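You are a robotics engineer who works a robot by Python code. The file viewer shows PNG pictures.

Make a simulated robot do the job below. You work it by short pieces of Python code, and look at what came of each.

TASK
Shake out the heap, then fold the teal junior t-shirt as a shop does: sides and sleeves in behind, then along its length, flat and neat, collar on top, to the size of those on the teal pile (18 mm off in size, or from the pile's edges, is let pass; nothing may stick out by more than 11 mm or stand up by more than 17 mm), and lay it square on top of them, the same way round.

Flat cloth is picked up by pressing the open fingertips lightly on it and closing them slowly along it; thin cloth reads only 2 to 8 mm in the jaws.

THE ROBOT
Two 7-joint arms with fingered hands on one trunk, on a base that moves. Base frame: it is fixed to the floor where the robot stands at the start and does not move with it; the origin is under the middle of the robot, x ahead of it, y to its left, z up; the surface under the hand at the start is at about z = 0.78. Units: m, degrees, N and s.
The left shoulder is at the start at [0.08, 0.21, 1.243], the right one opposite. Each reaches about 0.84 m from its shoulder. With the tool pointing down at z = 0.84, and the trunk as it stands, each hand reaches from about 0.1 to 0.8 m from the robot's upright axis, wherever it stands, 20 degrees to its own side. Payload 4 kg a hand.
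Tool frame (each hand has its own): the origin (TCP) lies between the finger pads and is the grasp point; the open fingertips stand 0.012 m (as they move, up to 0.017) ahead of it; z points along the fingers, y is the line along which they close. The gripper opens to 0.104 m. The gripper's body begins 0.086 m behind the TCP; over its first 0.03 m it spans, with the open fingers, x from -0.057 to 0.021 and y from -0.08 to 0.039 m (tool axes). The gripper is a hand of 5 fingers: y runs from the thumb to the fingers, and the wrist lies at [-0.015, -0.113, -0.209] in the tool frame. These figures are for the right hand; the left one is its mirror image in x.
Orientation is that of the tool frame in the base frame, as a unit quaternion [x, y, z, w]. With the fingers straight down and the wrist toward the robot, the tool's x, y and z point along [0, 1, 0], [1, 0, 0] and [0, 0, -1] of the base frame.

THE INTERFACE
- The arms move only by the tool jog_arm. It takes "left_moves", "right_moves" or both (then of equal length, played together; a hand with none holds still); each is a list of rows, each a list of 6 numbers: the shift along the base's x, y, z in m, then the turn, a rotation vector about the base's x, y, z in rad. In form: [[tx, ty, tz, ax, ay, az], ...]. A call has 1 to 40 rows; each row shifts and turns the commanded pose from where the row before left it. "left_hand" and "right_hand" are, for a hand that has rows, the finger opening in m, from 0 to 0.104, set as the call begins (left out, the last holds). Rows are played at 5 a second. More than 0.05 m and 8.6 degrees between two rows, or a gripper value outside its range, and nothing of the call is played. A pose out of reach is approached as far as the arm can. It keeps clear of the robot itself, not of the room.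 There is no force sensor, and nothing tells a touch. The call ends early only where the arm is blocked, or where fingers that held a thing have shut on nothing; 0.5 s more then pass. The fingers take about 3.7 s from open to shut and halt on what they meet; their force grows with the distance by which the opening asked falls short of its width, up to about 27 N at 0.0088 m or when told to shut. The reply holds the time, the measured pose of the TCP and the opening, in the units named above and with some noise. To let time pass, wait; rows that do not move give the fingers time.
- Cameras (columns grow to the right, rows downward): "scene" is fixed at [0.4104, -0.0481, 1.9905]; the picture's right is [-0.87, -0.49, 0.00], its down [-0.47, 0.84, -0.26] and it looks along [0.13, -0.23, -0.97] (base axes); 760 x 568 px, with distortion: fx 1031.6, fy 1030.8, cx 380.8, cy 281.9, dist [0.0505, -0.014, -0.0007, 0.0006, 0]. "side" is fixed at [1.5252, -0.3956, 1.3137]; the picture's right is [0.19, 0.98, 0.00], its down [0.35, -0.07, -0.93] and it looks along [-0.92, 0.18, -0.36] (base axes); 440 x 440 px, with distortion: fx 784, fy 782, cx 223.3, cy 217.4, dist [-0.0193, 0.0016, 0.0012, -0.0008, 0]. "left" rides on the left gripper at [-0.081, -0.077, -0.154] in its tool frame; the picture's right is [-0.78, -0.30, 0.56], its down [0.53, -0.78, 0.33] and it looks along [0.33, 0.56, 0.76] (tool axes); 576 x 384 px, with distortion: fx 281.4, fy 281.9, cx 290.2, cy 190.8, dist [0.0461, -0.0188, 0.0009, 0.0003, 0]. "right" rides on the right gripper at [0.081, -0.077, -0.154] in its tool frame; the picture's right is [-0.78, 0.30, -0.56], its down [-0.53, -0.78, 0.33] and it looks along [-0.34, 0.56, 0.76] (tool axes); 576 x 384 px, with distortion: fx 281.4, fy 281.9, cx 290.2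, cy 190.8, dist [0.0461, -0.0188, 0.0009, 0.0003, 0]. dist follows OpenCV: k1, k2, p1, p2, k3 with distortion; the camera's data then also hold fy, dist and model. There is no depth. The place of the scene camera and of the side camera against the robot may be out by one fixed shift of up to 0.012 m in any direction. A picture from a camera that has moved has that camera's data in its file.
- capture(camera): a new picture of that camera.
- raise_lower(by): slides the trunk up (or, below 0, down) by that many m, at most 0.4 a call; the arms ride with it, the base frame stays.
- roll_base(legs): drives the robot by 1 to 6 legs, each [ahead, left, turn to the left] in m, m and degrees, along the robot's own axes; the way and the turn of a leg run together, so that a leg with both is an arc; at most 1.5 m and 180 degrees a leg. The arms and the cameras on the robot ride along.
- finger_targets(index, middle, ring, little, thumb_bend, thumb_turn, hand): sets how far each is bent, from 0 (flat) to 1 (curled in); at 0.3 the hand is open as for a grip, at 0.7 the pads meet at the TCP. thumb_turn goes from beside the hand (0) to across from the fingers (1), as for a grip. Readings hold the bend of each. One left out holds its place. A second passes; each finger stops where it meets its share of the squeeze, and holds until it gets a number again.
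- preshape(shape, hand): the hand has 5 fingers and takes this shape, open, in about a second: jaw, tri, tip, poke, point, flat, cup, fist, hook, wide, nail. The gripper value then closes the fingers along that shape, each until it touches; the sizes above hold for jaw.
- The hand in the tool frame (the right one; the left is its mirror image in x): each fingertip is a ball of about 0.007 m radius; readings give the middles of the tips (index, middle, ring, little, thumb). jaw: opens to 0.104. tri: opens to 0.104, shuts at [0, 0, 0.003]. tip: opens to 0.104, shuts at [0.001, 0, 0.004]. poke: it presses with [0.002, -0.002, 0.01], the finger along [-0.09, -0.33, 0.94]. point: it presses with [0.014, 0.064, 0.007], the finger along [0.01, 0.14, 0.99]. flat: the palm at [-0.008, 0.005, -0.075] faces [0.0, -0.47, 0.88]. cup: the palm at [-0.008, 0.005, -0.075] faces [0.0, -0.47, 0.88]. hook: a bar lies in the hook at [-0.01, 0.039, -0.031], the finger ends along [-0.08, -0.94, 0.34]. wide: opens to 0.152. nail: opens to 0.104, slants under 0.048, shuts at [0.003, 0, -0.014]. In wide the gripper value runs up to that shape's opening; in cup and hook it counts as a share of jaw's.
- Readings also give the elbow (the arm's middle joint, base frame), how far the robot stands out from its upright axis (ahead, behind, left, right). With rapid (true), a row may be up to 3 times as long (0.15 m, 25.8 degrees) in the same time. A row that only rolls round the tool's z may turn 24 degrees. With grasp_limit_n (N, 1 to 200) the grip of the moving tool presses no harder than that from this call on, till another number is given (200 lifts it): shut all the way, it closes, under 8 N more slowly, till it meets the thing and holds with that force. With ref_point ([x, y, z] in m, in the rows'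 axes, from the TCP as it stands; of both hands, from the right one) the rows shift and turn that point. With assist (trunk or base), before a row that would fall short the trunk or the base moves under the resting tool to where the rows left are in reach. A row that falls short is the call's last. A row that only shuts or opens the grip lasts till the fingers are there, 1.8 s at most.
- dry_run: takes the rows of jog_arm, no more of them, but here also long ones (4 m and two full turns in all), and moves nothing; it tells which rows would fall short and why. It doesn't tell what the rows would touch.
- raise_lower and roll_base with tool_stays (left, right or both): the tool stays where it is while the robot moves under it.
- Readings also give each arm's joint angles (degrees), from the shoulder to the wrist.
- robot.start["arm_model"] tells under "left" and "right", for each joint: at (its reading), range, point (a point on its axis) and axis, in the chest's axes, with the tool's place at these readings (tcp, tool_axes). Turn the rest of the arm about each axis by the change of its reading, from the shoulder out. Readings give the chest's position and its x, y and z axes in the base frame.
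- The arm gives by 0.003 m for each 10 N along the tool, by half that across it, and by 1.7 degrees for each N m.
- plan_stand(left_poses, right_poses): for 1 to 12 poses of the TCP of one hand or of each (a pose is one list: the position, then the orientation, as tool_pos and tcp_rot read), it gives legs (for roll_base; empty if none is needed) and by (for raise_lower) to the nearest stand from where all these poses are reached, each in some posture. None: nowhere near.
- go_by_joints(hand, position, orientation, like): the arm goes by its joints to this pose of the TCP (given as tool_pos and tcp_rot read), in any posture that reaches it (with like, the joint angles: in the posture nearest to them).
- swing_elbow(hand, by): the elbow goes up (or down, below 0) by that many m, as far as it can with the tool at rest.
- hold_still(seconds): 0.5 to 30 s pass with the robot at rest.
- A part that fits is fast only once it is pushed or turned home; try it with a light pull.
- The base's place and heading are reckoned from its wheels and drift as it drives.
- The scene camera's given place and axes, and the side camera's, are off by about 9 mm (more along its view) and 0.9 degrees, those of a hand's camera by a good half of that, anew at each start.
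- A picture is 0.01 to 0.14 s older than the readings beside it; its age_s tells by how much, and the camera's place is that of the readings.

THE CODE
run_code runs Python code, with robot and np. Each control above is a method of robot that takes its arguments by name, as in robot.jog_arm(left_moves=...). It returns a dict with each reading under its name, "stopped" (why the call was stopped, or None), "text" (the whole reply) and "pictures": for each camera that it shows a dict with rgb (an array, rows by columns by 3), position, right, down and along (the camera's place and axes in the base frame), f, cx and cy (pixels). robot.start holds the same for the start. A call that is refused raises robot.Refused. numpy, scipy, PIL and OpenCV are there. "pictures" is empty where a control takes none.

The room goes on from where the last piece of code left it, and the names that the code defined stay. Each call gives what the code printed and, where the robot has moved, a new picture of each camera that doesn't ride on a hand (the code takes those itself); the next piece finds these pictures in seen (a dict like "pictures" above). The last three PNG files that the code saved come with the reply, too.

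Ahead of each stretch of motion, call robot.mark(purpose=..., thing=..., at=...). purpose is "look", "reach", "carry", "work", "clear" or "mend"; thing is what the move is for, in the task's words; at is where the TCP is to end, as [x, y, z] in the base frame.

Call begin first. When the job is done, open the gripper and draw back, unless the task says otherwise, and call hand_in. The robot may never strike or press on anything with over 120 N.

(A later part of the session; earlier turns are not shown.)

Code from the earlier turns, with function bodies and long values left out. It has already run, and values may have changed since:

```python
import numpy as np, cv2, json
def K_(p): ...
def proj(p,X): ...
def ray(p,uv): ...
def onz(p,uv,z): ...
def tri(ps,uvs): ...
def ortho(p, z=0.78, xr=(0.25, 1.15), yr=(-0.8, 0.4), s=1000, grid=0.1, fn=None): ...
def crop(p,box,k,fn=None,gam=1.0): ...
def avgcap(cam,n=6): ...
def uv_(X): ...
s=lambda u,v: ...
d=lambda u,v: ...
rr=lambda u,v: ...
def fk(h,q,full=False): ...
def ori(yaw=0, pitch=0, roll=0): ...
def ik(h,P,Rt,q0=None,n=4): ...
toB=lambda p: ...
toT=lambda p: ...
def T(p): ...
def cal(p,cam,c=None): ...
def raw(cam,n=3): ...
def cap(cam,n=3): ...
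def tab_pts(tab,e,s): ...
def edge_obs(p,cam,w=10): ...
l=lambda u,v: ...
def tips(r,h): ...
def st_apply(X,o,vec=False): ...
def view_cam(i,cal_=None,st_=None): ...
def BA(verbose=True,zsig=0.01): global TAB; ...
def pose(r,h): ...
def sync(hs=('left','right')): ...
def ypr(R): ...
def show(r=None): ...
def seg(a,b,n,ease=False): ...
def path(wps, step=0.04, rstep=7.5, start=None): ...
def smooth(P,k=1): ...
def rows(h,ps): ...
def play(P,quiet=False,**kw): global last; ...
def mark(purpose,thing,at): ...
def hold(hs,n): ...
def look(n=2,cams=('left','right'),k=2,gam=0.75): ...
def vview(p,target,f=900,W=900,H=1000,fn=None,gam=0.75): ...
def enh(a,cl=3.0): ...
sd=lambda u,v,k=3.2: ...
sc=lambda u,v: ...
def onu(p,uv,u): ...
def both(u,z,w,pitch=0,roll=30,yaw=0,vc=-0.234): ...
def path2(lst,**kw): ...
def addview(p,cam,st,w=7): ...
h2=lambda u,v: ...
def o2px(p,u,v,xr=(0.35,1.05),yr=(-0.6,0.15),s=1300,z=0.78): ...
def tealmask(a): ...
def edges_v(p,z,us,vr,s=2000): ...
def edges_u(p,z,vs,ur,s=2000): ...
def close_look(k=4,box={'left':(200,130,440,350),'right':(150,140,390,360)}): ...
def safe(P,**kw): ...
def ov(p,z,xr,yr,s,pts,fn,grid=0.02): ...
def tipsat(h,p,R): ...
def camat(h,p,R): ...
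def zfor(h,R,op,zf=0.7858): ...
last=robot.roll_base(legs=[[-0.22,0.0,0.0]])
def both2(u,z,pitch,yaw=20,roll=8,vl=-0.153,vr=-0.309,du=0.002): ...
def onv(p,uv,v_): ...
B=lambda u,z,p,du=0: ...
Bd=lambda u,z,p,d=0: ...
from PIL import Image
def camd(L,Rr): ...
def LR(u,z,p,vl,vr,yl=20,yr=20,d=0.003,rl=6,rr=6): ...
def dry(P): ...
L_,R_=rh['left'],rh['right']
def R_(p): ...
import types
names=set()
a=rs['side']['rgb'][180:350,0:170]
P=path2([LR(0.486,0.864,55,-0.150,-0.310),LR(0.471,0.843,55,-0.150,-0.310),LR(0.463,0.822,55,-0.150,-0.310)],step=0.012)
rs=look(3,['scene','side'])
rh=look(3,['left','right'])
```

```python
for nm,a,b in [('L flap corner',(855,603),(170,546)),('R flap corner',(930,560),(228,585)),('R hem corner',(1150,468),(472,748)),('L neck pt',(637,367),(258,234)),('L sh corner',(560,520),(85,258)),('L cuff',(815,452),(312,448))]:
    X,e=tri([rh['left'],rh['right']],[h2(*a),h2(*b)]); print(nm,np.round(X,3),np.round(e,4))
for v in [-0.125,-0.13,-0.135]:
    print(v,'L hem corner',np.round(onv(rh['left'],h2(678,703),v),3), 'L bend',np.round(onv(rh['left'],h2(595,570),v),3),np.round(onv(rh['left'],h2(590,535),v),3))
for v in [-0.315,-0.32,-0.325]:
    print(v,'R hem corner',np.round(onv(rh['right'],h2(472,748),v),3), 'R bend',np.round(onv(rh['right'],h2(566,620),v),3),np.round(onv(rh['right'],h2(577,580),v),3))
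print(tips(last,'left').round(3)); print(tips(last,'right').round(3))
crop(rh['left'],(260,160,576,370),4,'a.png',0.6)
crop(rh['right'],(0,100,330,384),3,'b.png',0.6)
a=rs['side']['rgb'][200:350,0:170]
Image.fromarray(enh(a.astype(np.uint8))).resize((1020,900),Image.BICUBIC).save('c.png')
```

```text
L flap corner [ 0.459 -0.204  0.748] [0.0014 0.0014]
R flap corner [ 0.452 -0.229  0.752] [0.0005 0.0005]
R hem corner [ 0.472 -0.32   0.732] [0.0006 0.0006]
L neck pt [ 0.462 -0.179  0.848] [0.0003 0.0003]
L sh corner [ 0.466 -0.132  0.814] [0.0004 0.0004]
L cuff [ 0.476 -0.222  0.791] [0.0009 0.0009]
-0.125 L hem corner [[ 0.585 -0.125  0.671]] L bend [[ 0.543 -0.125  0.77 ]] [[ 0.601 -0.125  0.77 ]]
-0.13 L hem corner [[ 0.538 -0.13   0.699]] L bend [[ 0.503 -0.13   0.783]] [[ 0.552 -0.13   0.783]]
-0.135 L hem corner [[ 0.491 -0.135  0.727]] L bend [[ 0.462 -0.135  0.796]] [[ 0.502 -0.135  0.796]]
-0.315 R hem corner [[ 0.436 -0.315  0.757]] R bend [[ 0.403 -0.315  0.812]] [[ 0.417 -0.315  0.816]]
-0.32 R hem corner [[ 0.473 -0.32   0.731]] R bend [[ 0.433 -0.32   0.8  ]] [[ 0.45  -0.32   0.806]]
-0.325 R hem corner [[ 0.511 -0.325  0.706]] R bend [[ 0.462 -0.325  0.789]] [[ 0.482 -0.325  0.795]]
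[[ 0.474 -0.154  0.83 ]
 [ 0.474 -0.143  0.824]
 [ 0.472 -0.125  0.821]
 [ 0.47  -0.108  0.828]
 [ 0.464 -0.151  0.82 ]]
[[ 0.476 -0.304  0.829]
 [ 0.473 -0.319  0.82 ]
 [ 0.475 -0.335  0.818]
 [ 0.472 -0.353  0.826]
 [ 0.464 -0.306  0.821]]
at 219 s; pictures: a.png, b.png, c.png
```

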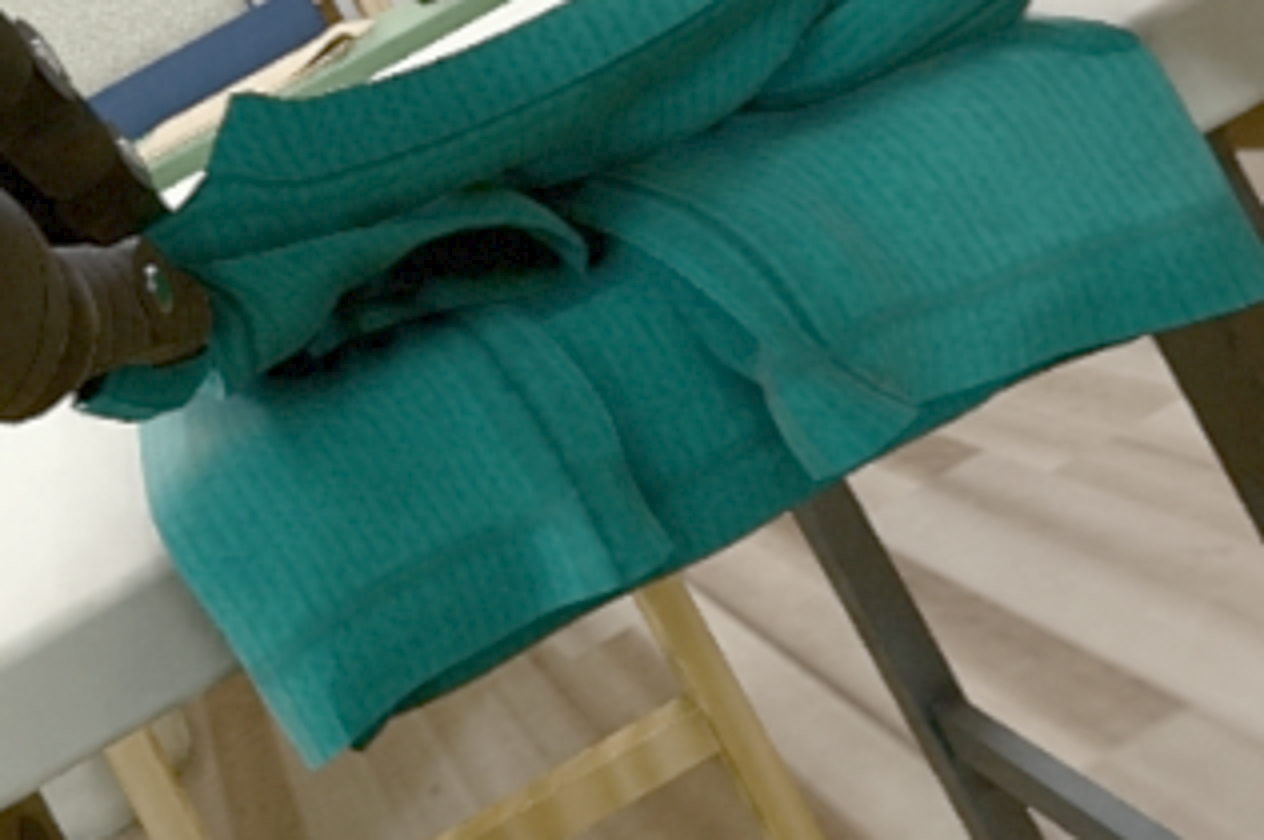

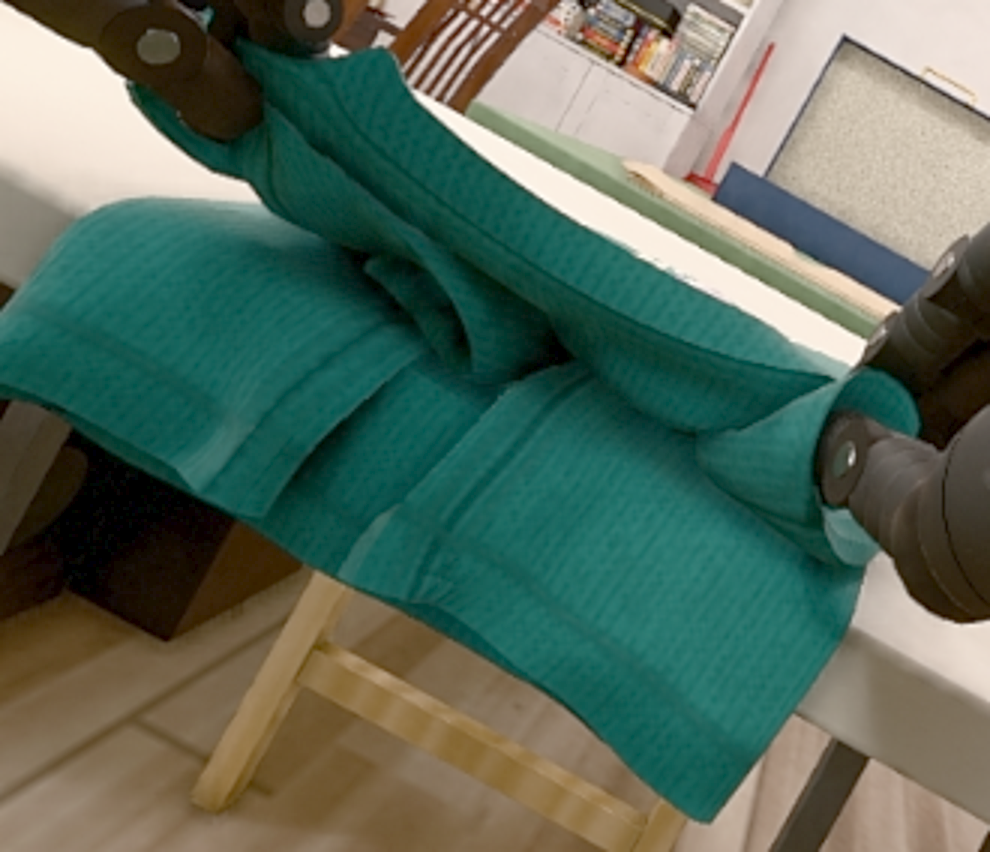

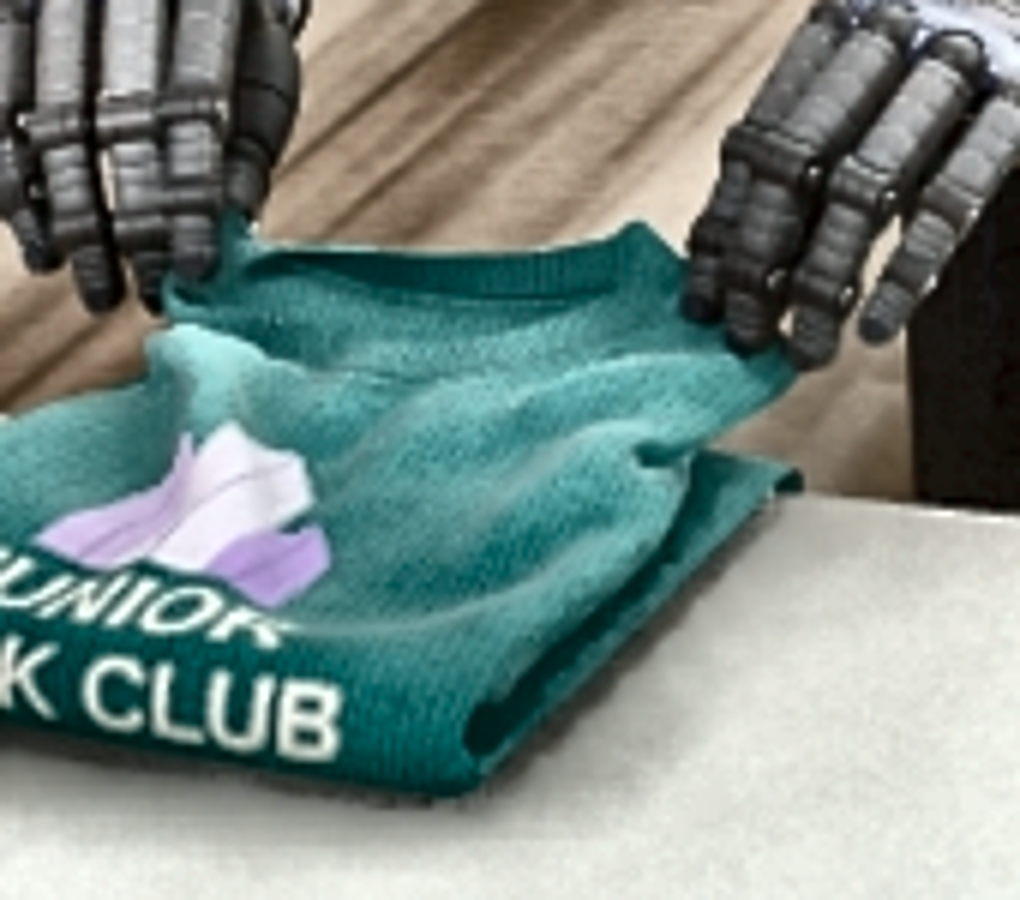

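```python
mark('work','teal t-shirt: roll the fold until shoulders and hem are level',[0.511,-0.150,0.93])
P=path2([LR(0.488,0.862,54,-0.150,-0.310),LR(0.514,0.90,52,-0.150,-0.310),LR(0.522,0.922,51,-0.150,-0.310),LR(0.514,0.932,51,-0.150,-0.310)],step=0.016)
safe(P)
rs=look(3,['scene','side'])
rh=look(3,['left','right'])
ortho(rs['scene'],0.795,(0.38,0.74),(-0.42,-0.04),2600,0.02,'c.png')
```

```text
t 220.9 stopped None chest z 1.1319
  left [ 0.5129 -0.1504  0.9313] ypr [-20.   51.1  -5.9] err [ 1.9 -0.4 -0.7] open 0.0 q [  65   50 -110  117  -38  -37   89] elb [0.15 0.21 0.94]
  right [ 0.5173 -0.3096  0.9311] ypr [20.1 51.3  5.8] err [ 0.3  0.4 -0.9] open 0.0 q [  69   51 -111  117  -38  -35   90] elb [ 0.14 -0.66  0.95]
at 222 s; pictures: scene, side, a.png, b.png, c.png
```

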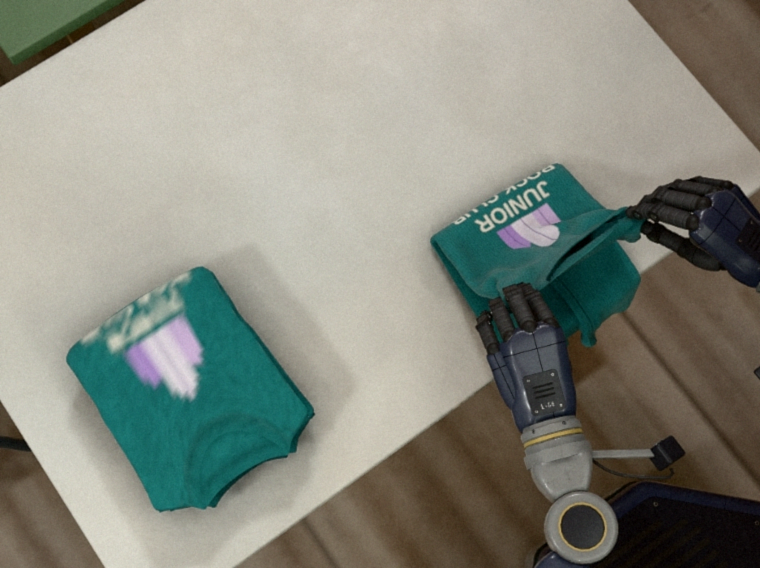

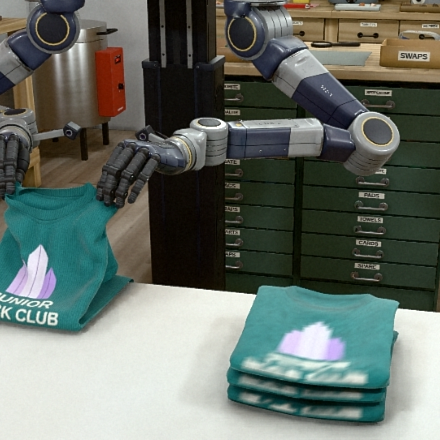

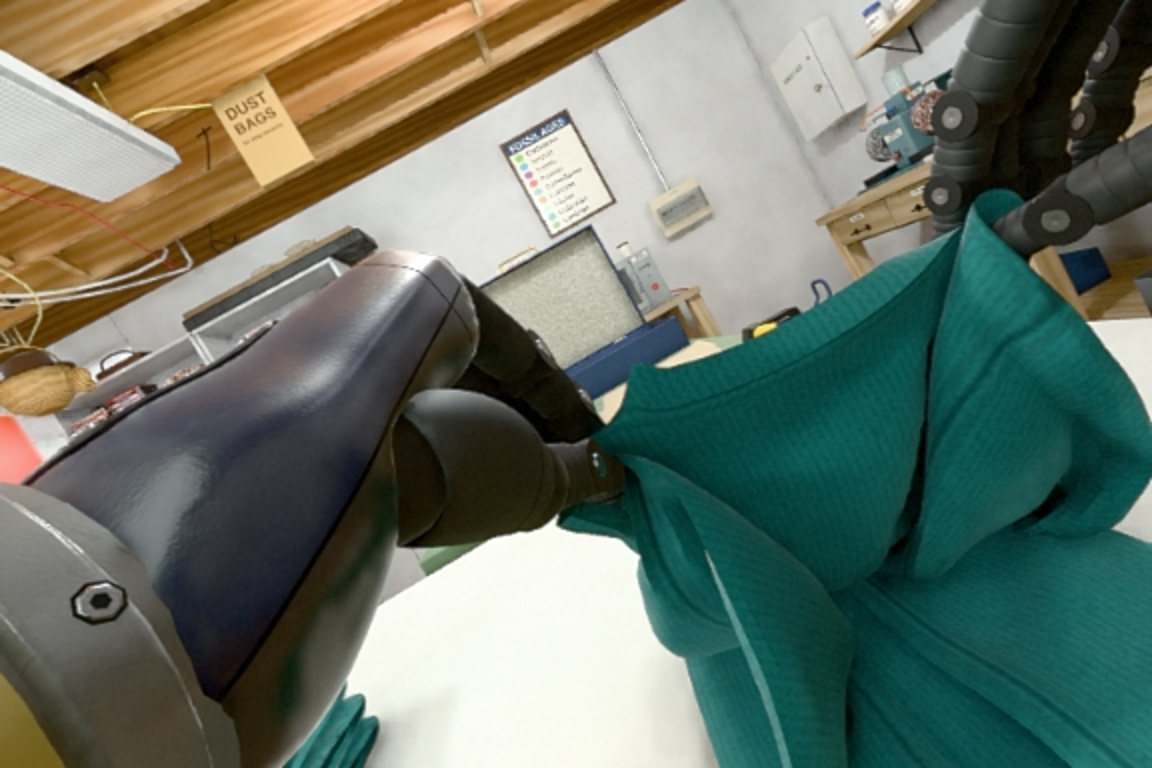

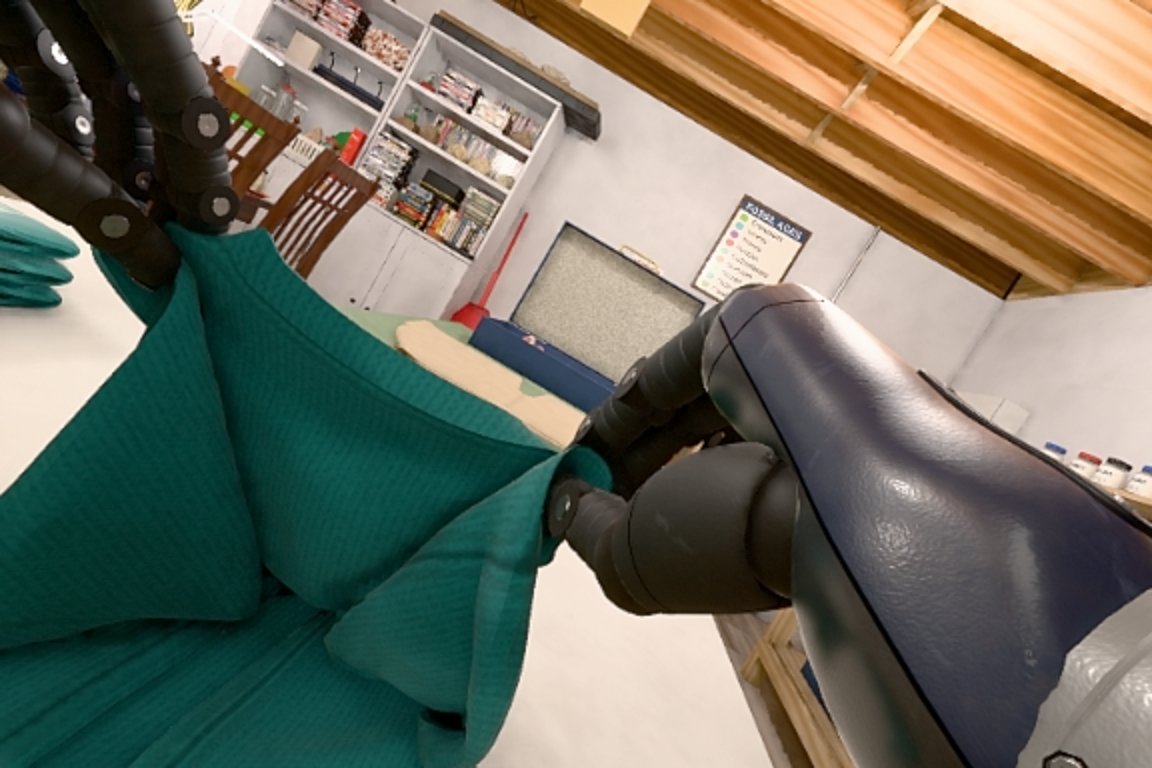

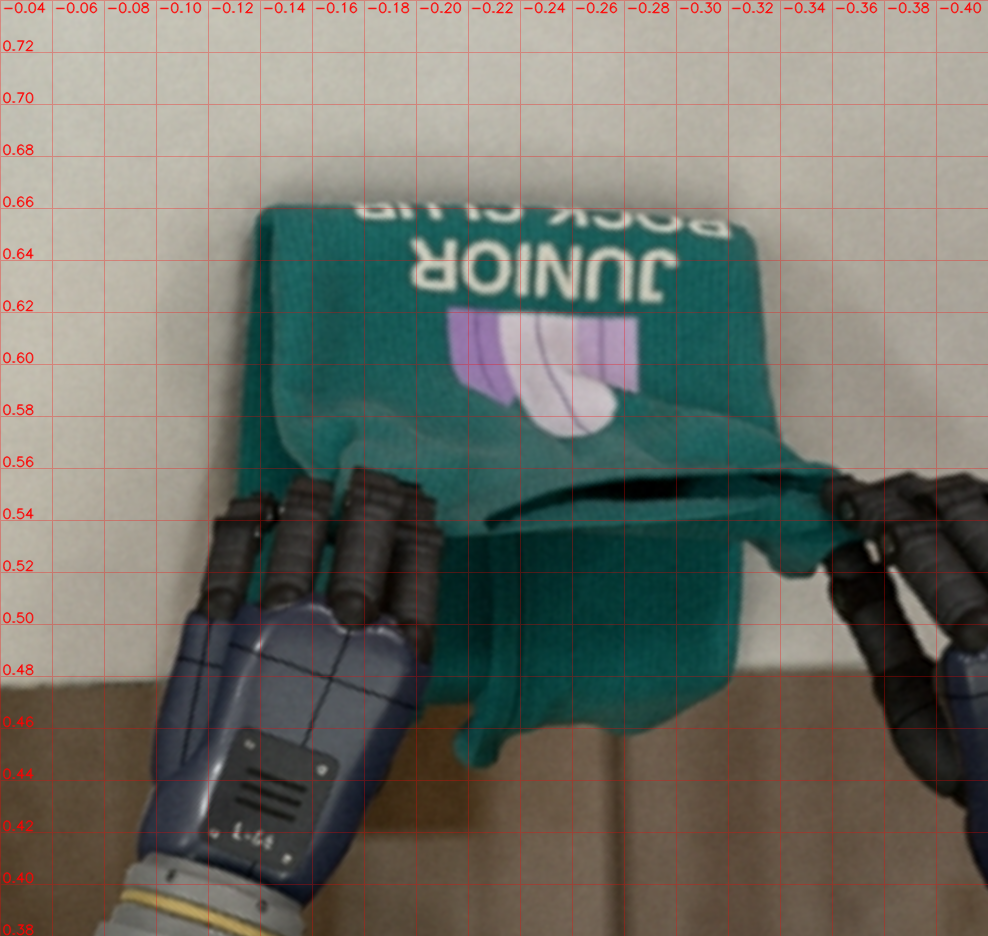

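```python
prev=rs
mark('work','teal t-shirt: roll the fold until shoulders and hem are level',[0.495,-0.150,0.93])
P=path2([LR(0.498,0.930,52,-0.150,-0.310)],step=0.008)
safe(P)
rs=look(3,['scene','side'])
rh=look(3,['left','right'])
ortho(rs['scene'],0.795,(0.38,0.74),(-0.42,-0.04),2600,0.02,'c.png')
```

```text
t 222.6 stopped None chest z 1.1319
  left [ 0.4961 -0.1508  0.9298] ypr [-20.3  52.2  -5.8] err [ 1.1 -0.8 -0.2] open 0.0 q [  70   48 -115  119  -42  -37   89] elb [0.13 0.21 0.94]
  right [ 0.5014 -0.3088  0.9297] ypr [20.1 51.6  6.1] err [ 0.4  1.2 -0.3] open 0.0 q [  73   50 -115  119  -41  -35   90] elb [ 0.13 -0.66  0.94]
at 224 s; pictures: scene, side, a.png, b.png, c.png
```

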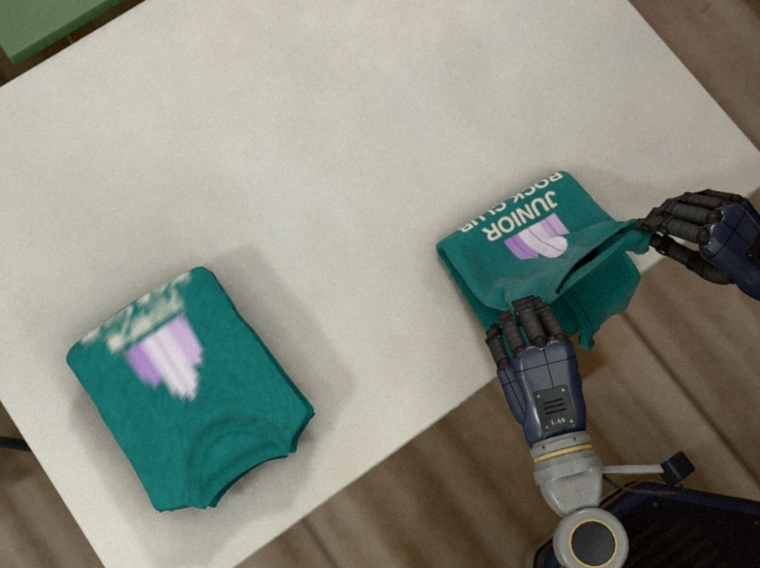

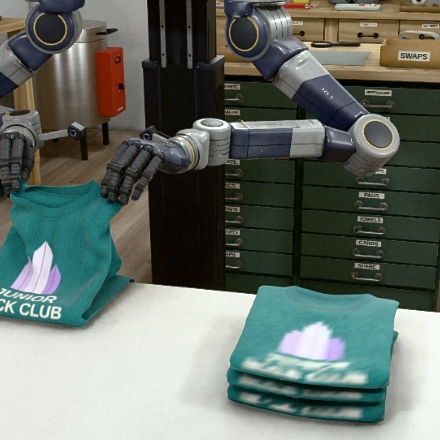

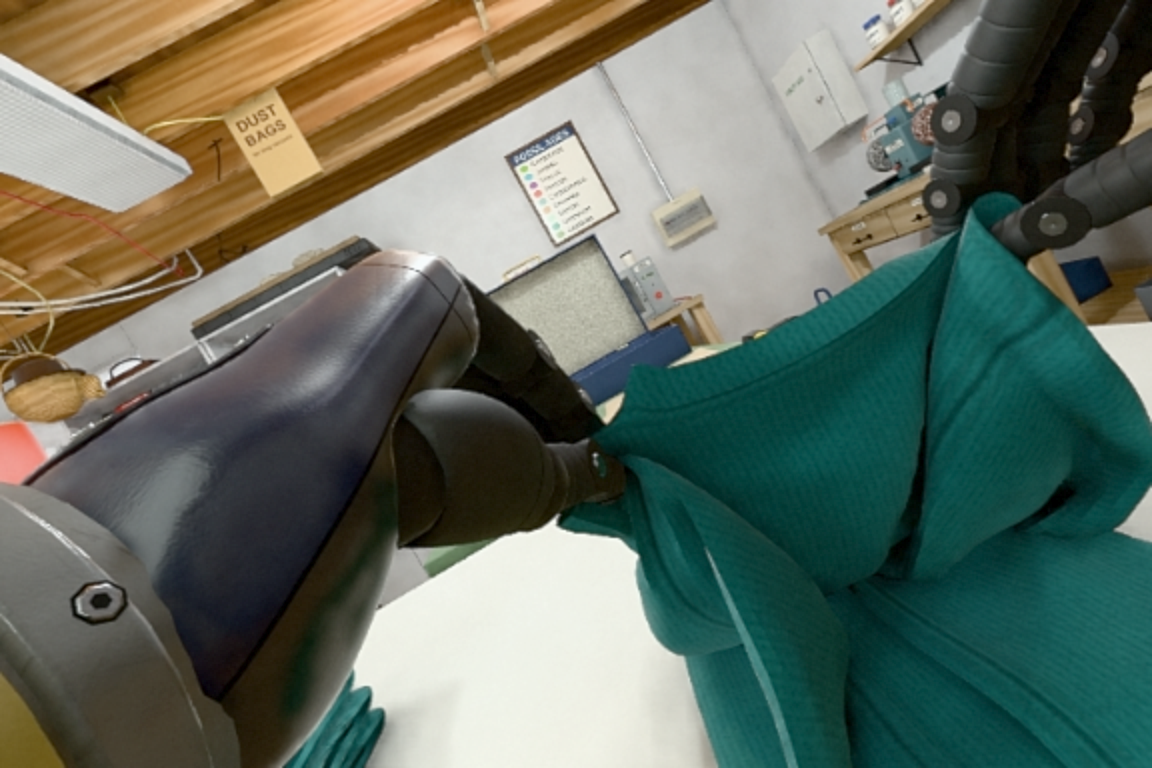

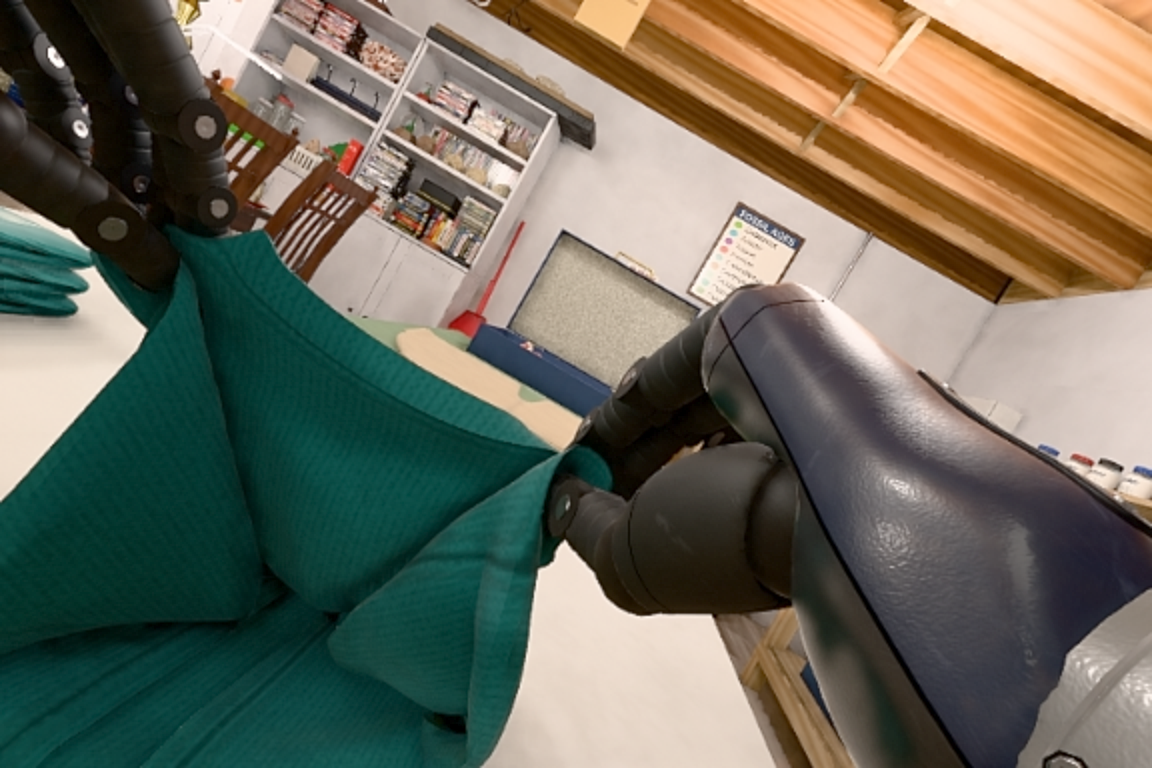

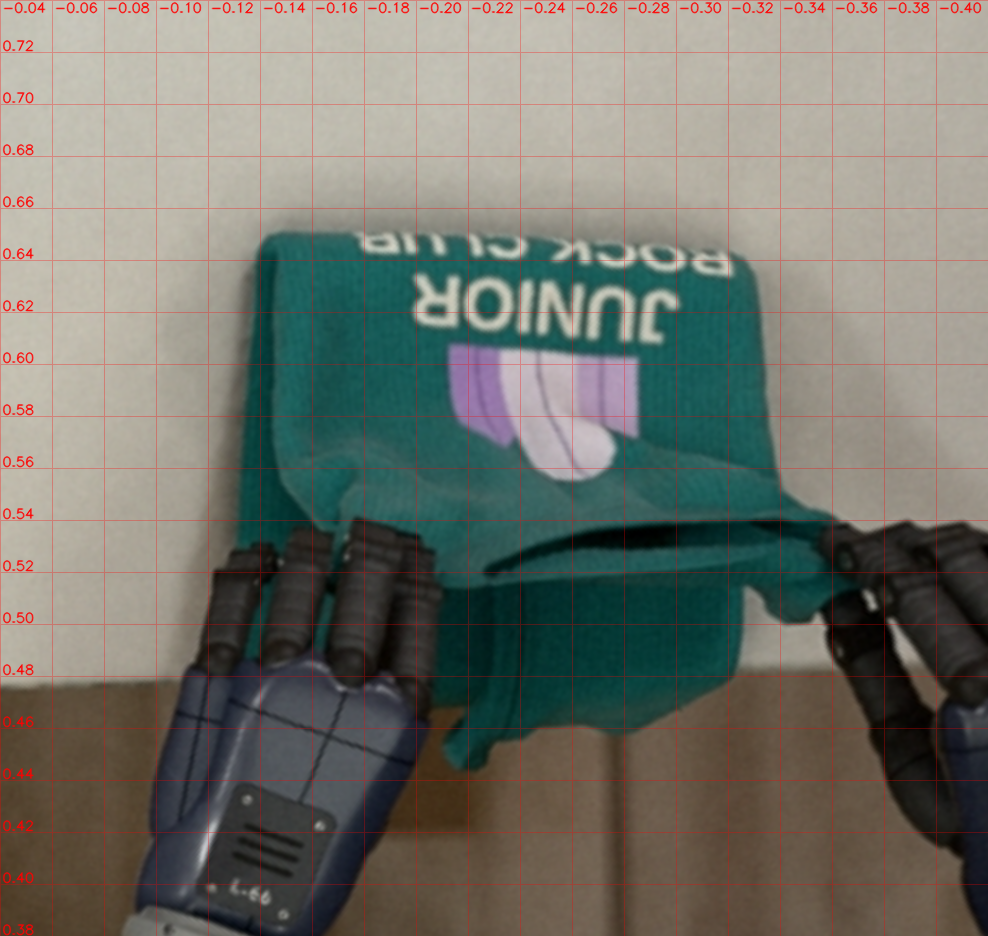

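```python
am=robot.start['arm_model']
print([np.round(j['range']).tolist() for j in (am['right']['joints'] if 'joints' in am['right'] else am['right'])] if True else '')
mark('work','teal t-shirt: lay the shoulders on the hem',[0.441,-0.150,0.815])
P=path2([LR(0.491,0.90,52,-0.150,-0.310),LR(0.470,0.865,52,-0.150,-0.310),LR(0.451,0.835,52,-0.150,-0.310),LR(0.444,0.815,52,-0.150,-0.310)],step=0.016)
safe(P)
rs=look(3,['scene','side'])
rh=look(3,['left','right'])
ortho(rs['scene'],0.795,(0.36,0.72),(-0.42,-0.04),2600,0.02,'c.png')
```

```text
Traceback (most recent call last):
  File "code94", line 2, in <module>
    print([np.round(j['range']).tolist() for j in (am['right']['joints'] if 'joints' in am['right'] else am['right'])] if True else '')
                    ~^^^^^^^^^
TypeError: string indices must be integers, not 'str'
at 224 s; pictures: none, as the robot has not moved
```

```python
print(str(robot.start['arm_model']['right'])[:1500])
mark('work','teal t-shirt: lay the shoulders on the hem',[0.441,-0.150,0.815])
P=path2([LR(0.491,0.90,52,-0.150,-0.310),LR(0.470,0.865,52,-0.150,-0.310),LR(0.451,0.835,52,-0.150,-0.310),LR(0.444,0.815,52,-0.150,-0.310)],step=0.016)
safe(P)
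rs=look(3,['scene','side'])
rh=look(3,['left','right'])
ortho(rs['scene'],0.795,(0.36,0.72),(-0.42,-0.04),2600,0.02,'c.png')
```

```text
{'at': [95.22, 23.56, -50.67, 129.6, 43.81, -106.0, -14.68], 'range': [[-107.0, 107.0], [-66.0, 124.0], [-147.0, 147.0], [2.0, 147.0], [-164.0, 164.0], [-115.0, 115.0], [-172.0, 172.0]], 'point': [[0.0771, -0.2084, 0.0705], [0.0772, -0.2085, 0.0005], [0.0742, -0.2444, -0.0819], [0.0526, -0.3152, -0.2795], [0.0991, -0.3244, -0.1936], [0.2163, -0.3744, -0.0343], [0.2585, -0.3745, -0.0901]], 'axis': [[0.0022, -0.0012, -1.0], [-0.9958, 0.091, -0.0023], [-0.0343, -0.3992, -0.9162], [-0.6964, -0.648, 0.3084], [0.5742, -0.2453, 0.7811], [-0.2045, -0.9668, -0.1533], [0.6038, -0.0014, -0.7972]], 'slides': [False, False, False, False, False, False, False], 'tcp': [0.3303, -0.3597, -0.2432], 'tool_axes': [[0.0026, 1.0, 0.0002], [1.0, -0.0026, 0.0025], [0.0025, 0.0002, -1.0]]}
t 226.6 stopped None chest z 1.1312
  left [ 0.4417 -0.1499  0.8145] ypr [-20.2  52.2  -5.7] err [ 0.7  0.1 -0.5] open 0.0 q [  85   42 -142  108  -84  -39  121] elb [0.07 0.2  0.92]
  right [ 0.4479 -0.3084  0.8143] ypr [20.2 51.9  5.8] err [ 0.9  1.6 -0.7] open 0.0 q [  89   42 -142  108  -86  -36  123] elb [ 0.07 -0.65  0.92]
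at 234 s; pictures: scene, side, a.png, b.png, c.png
```

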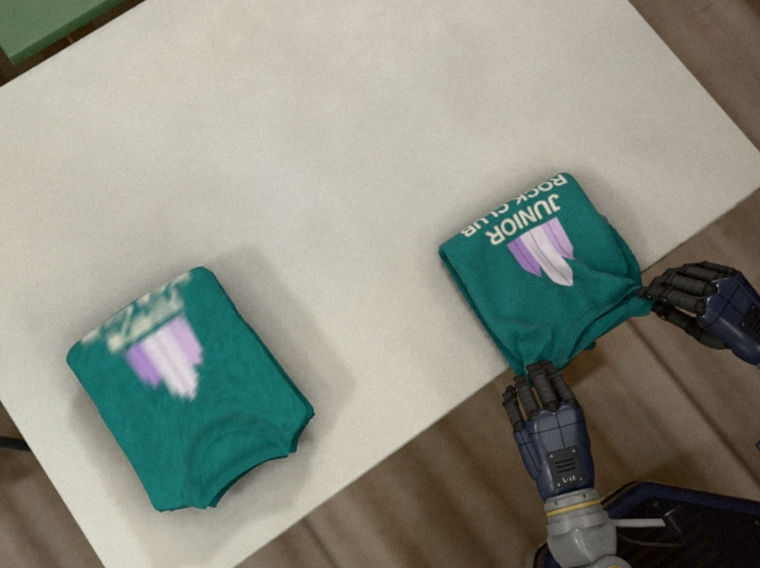

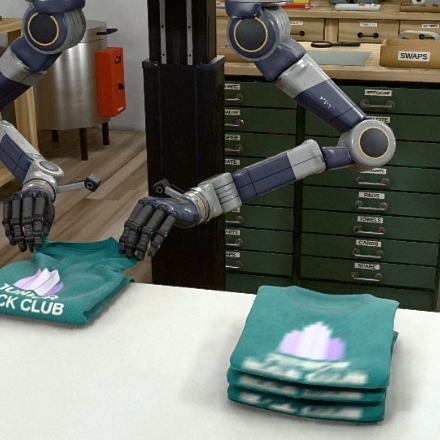

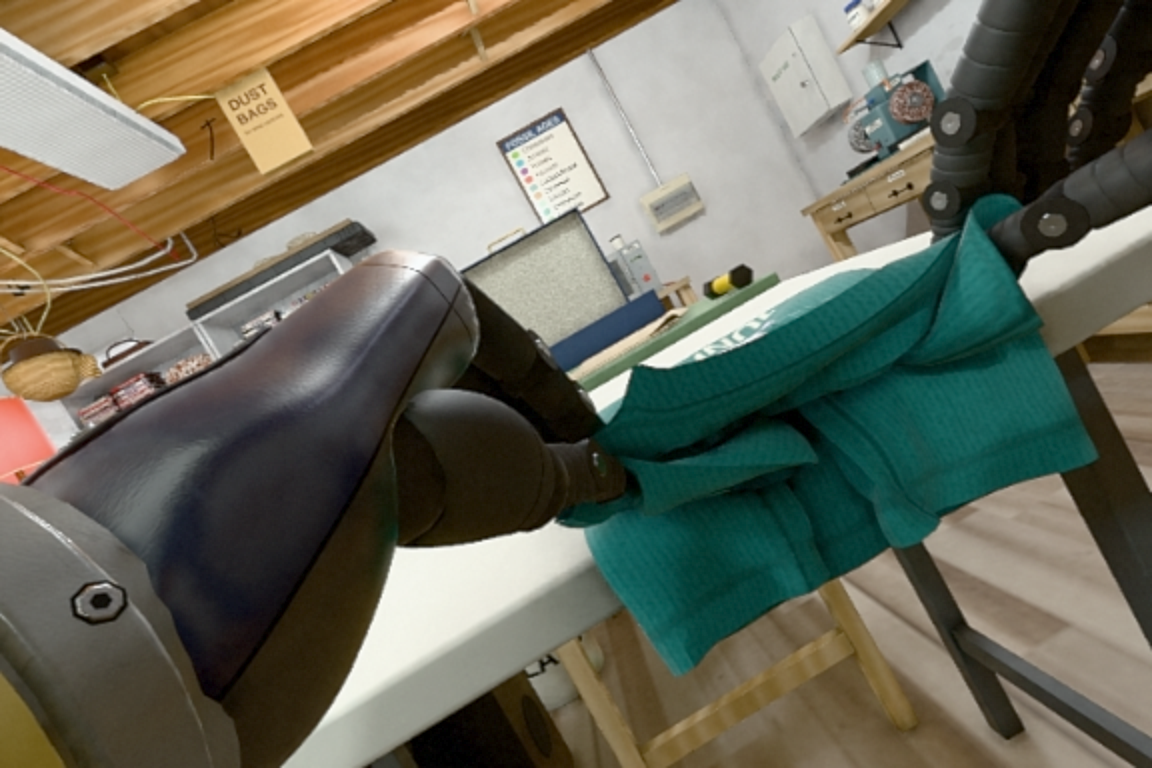

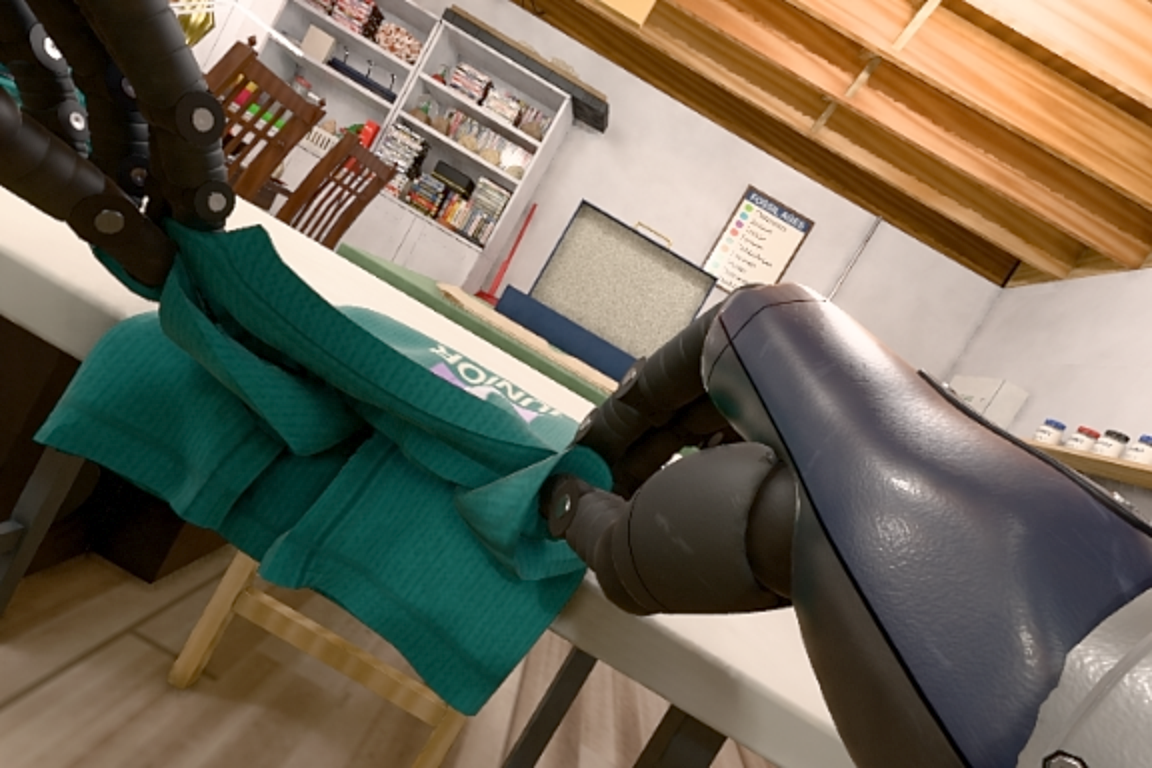

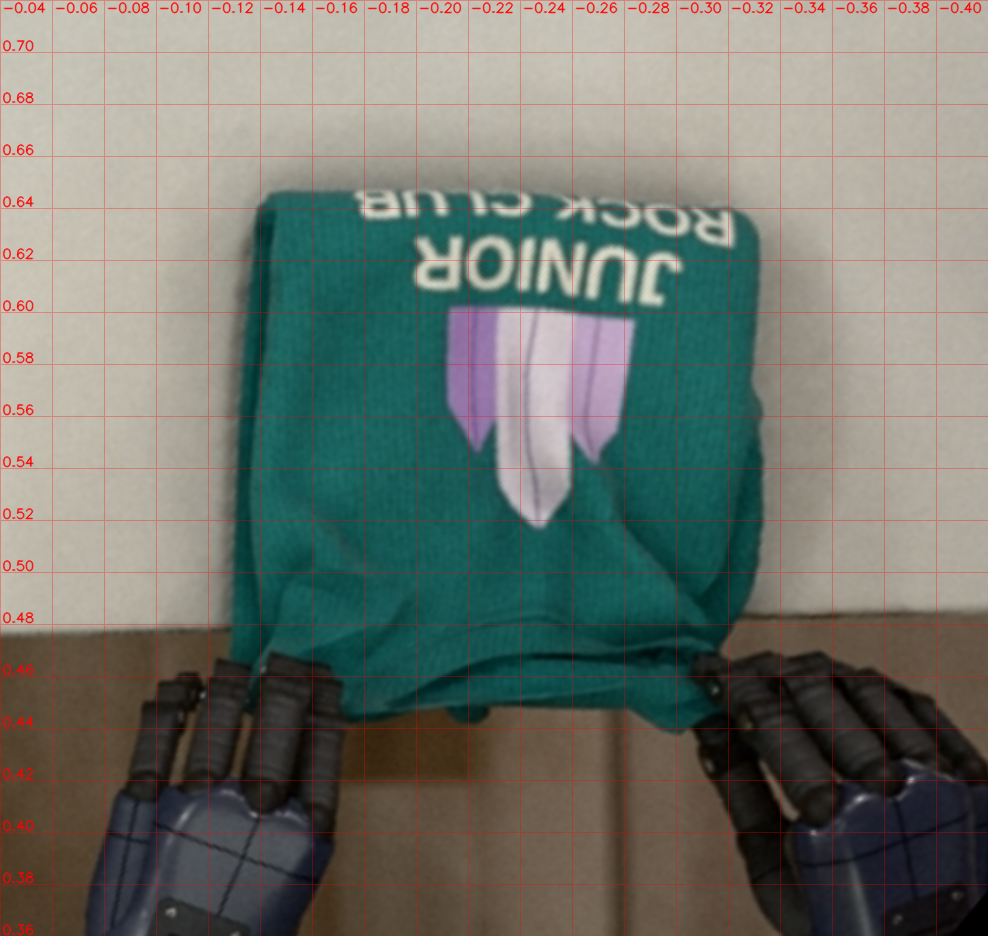

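```python
for nm,a,b in [('L hem corner',(679,675),(35,440)),('R hem corner',(1097,458),(472,715)),('L flap',(830,578),(215,528)),('R flap',(895,548),(262,572)),('L neck pt',(633,366),(260,226)),('L sh corner',(560,520),(92,248)),('L cuff',(817,461),(298,454)),('R belly',(1043,325),(585,568)),('R belly2',(905,360),(457,492))]:
    X,e=tri([rh['left'],rh['right']],[h2(*a),h2(*b)]); print(nm,np.round(X,3),np.round(e,4))
crop(rh['left'],(260,90,576,350),4,'a.png',0.6)
crop(rh['right'],(0,90,330,374),3,'b.png',0.6)
a=rs['side']['rgb'][200:350,0:170]
Image.fromarray(enh(a.astype(np.uint8))).resize((1020,900),Image.BICUBIC).save('c.png')
```

```text
L hem corner [ 0.452 -0.14   0.738] [0.0003 0.0003]
R hem corner [ 0.466 -0.317  0.722] [0.0011 0.0011]
L flap [ 0.459 -0.204  0.738] [0.0012 0.0012]
R flap [ 0.453 -0.229  0.737] [0.0002 0.0002]
L neck pt [ 0.444 -0.178  0.841] [0.0001 0.0001]
L sh corner [ 0.447 -0.131  0.807] [0.0003 0.0003]
L cuff [ 0.453 -0.219  0.779] [0.0005 0.0005]
R belly [ 0.473 -0.326  0.781] [0.0074 0.0074]
R belly2 [ 0.467 -0.271  0.79 ] [0.0005 0.0005]
at 234 s; pictures: a.png, b.png, c.png
```

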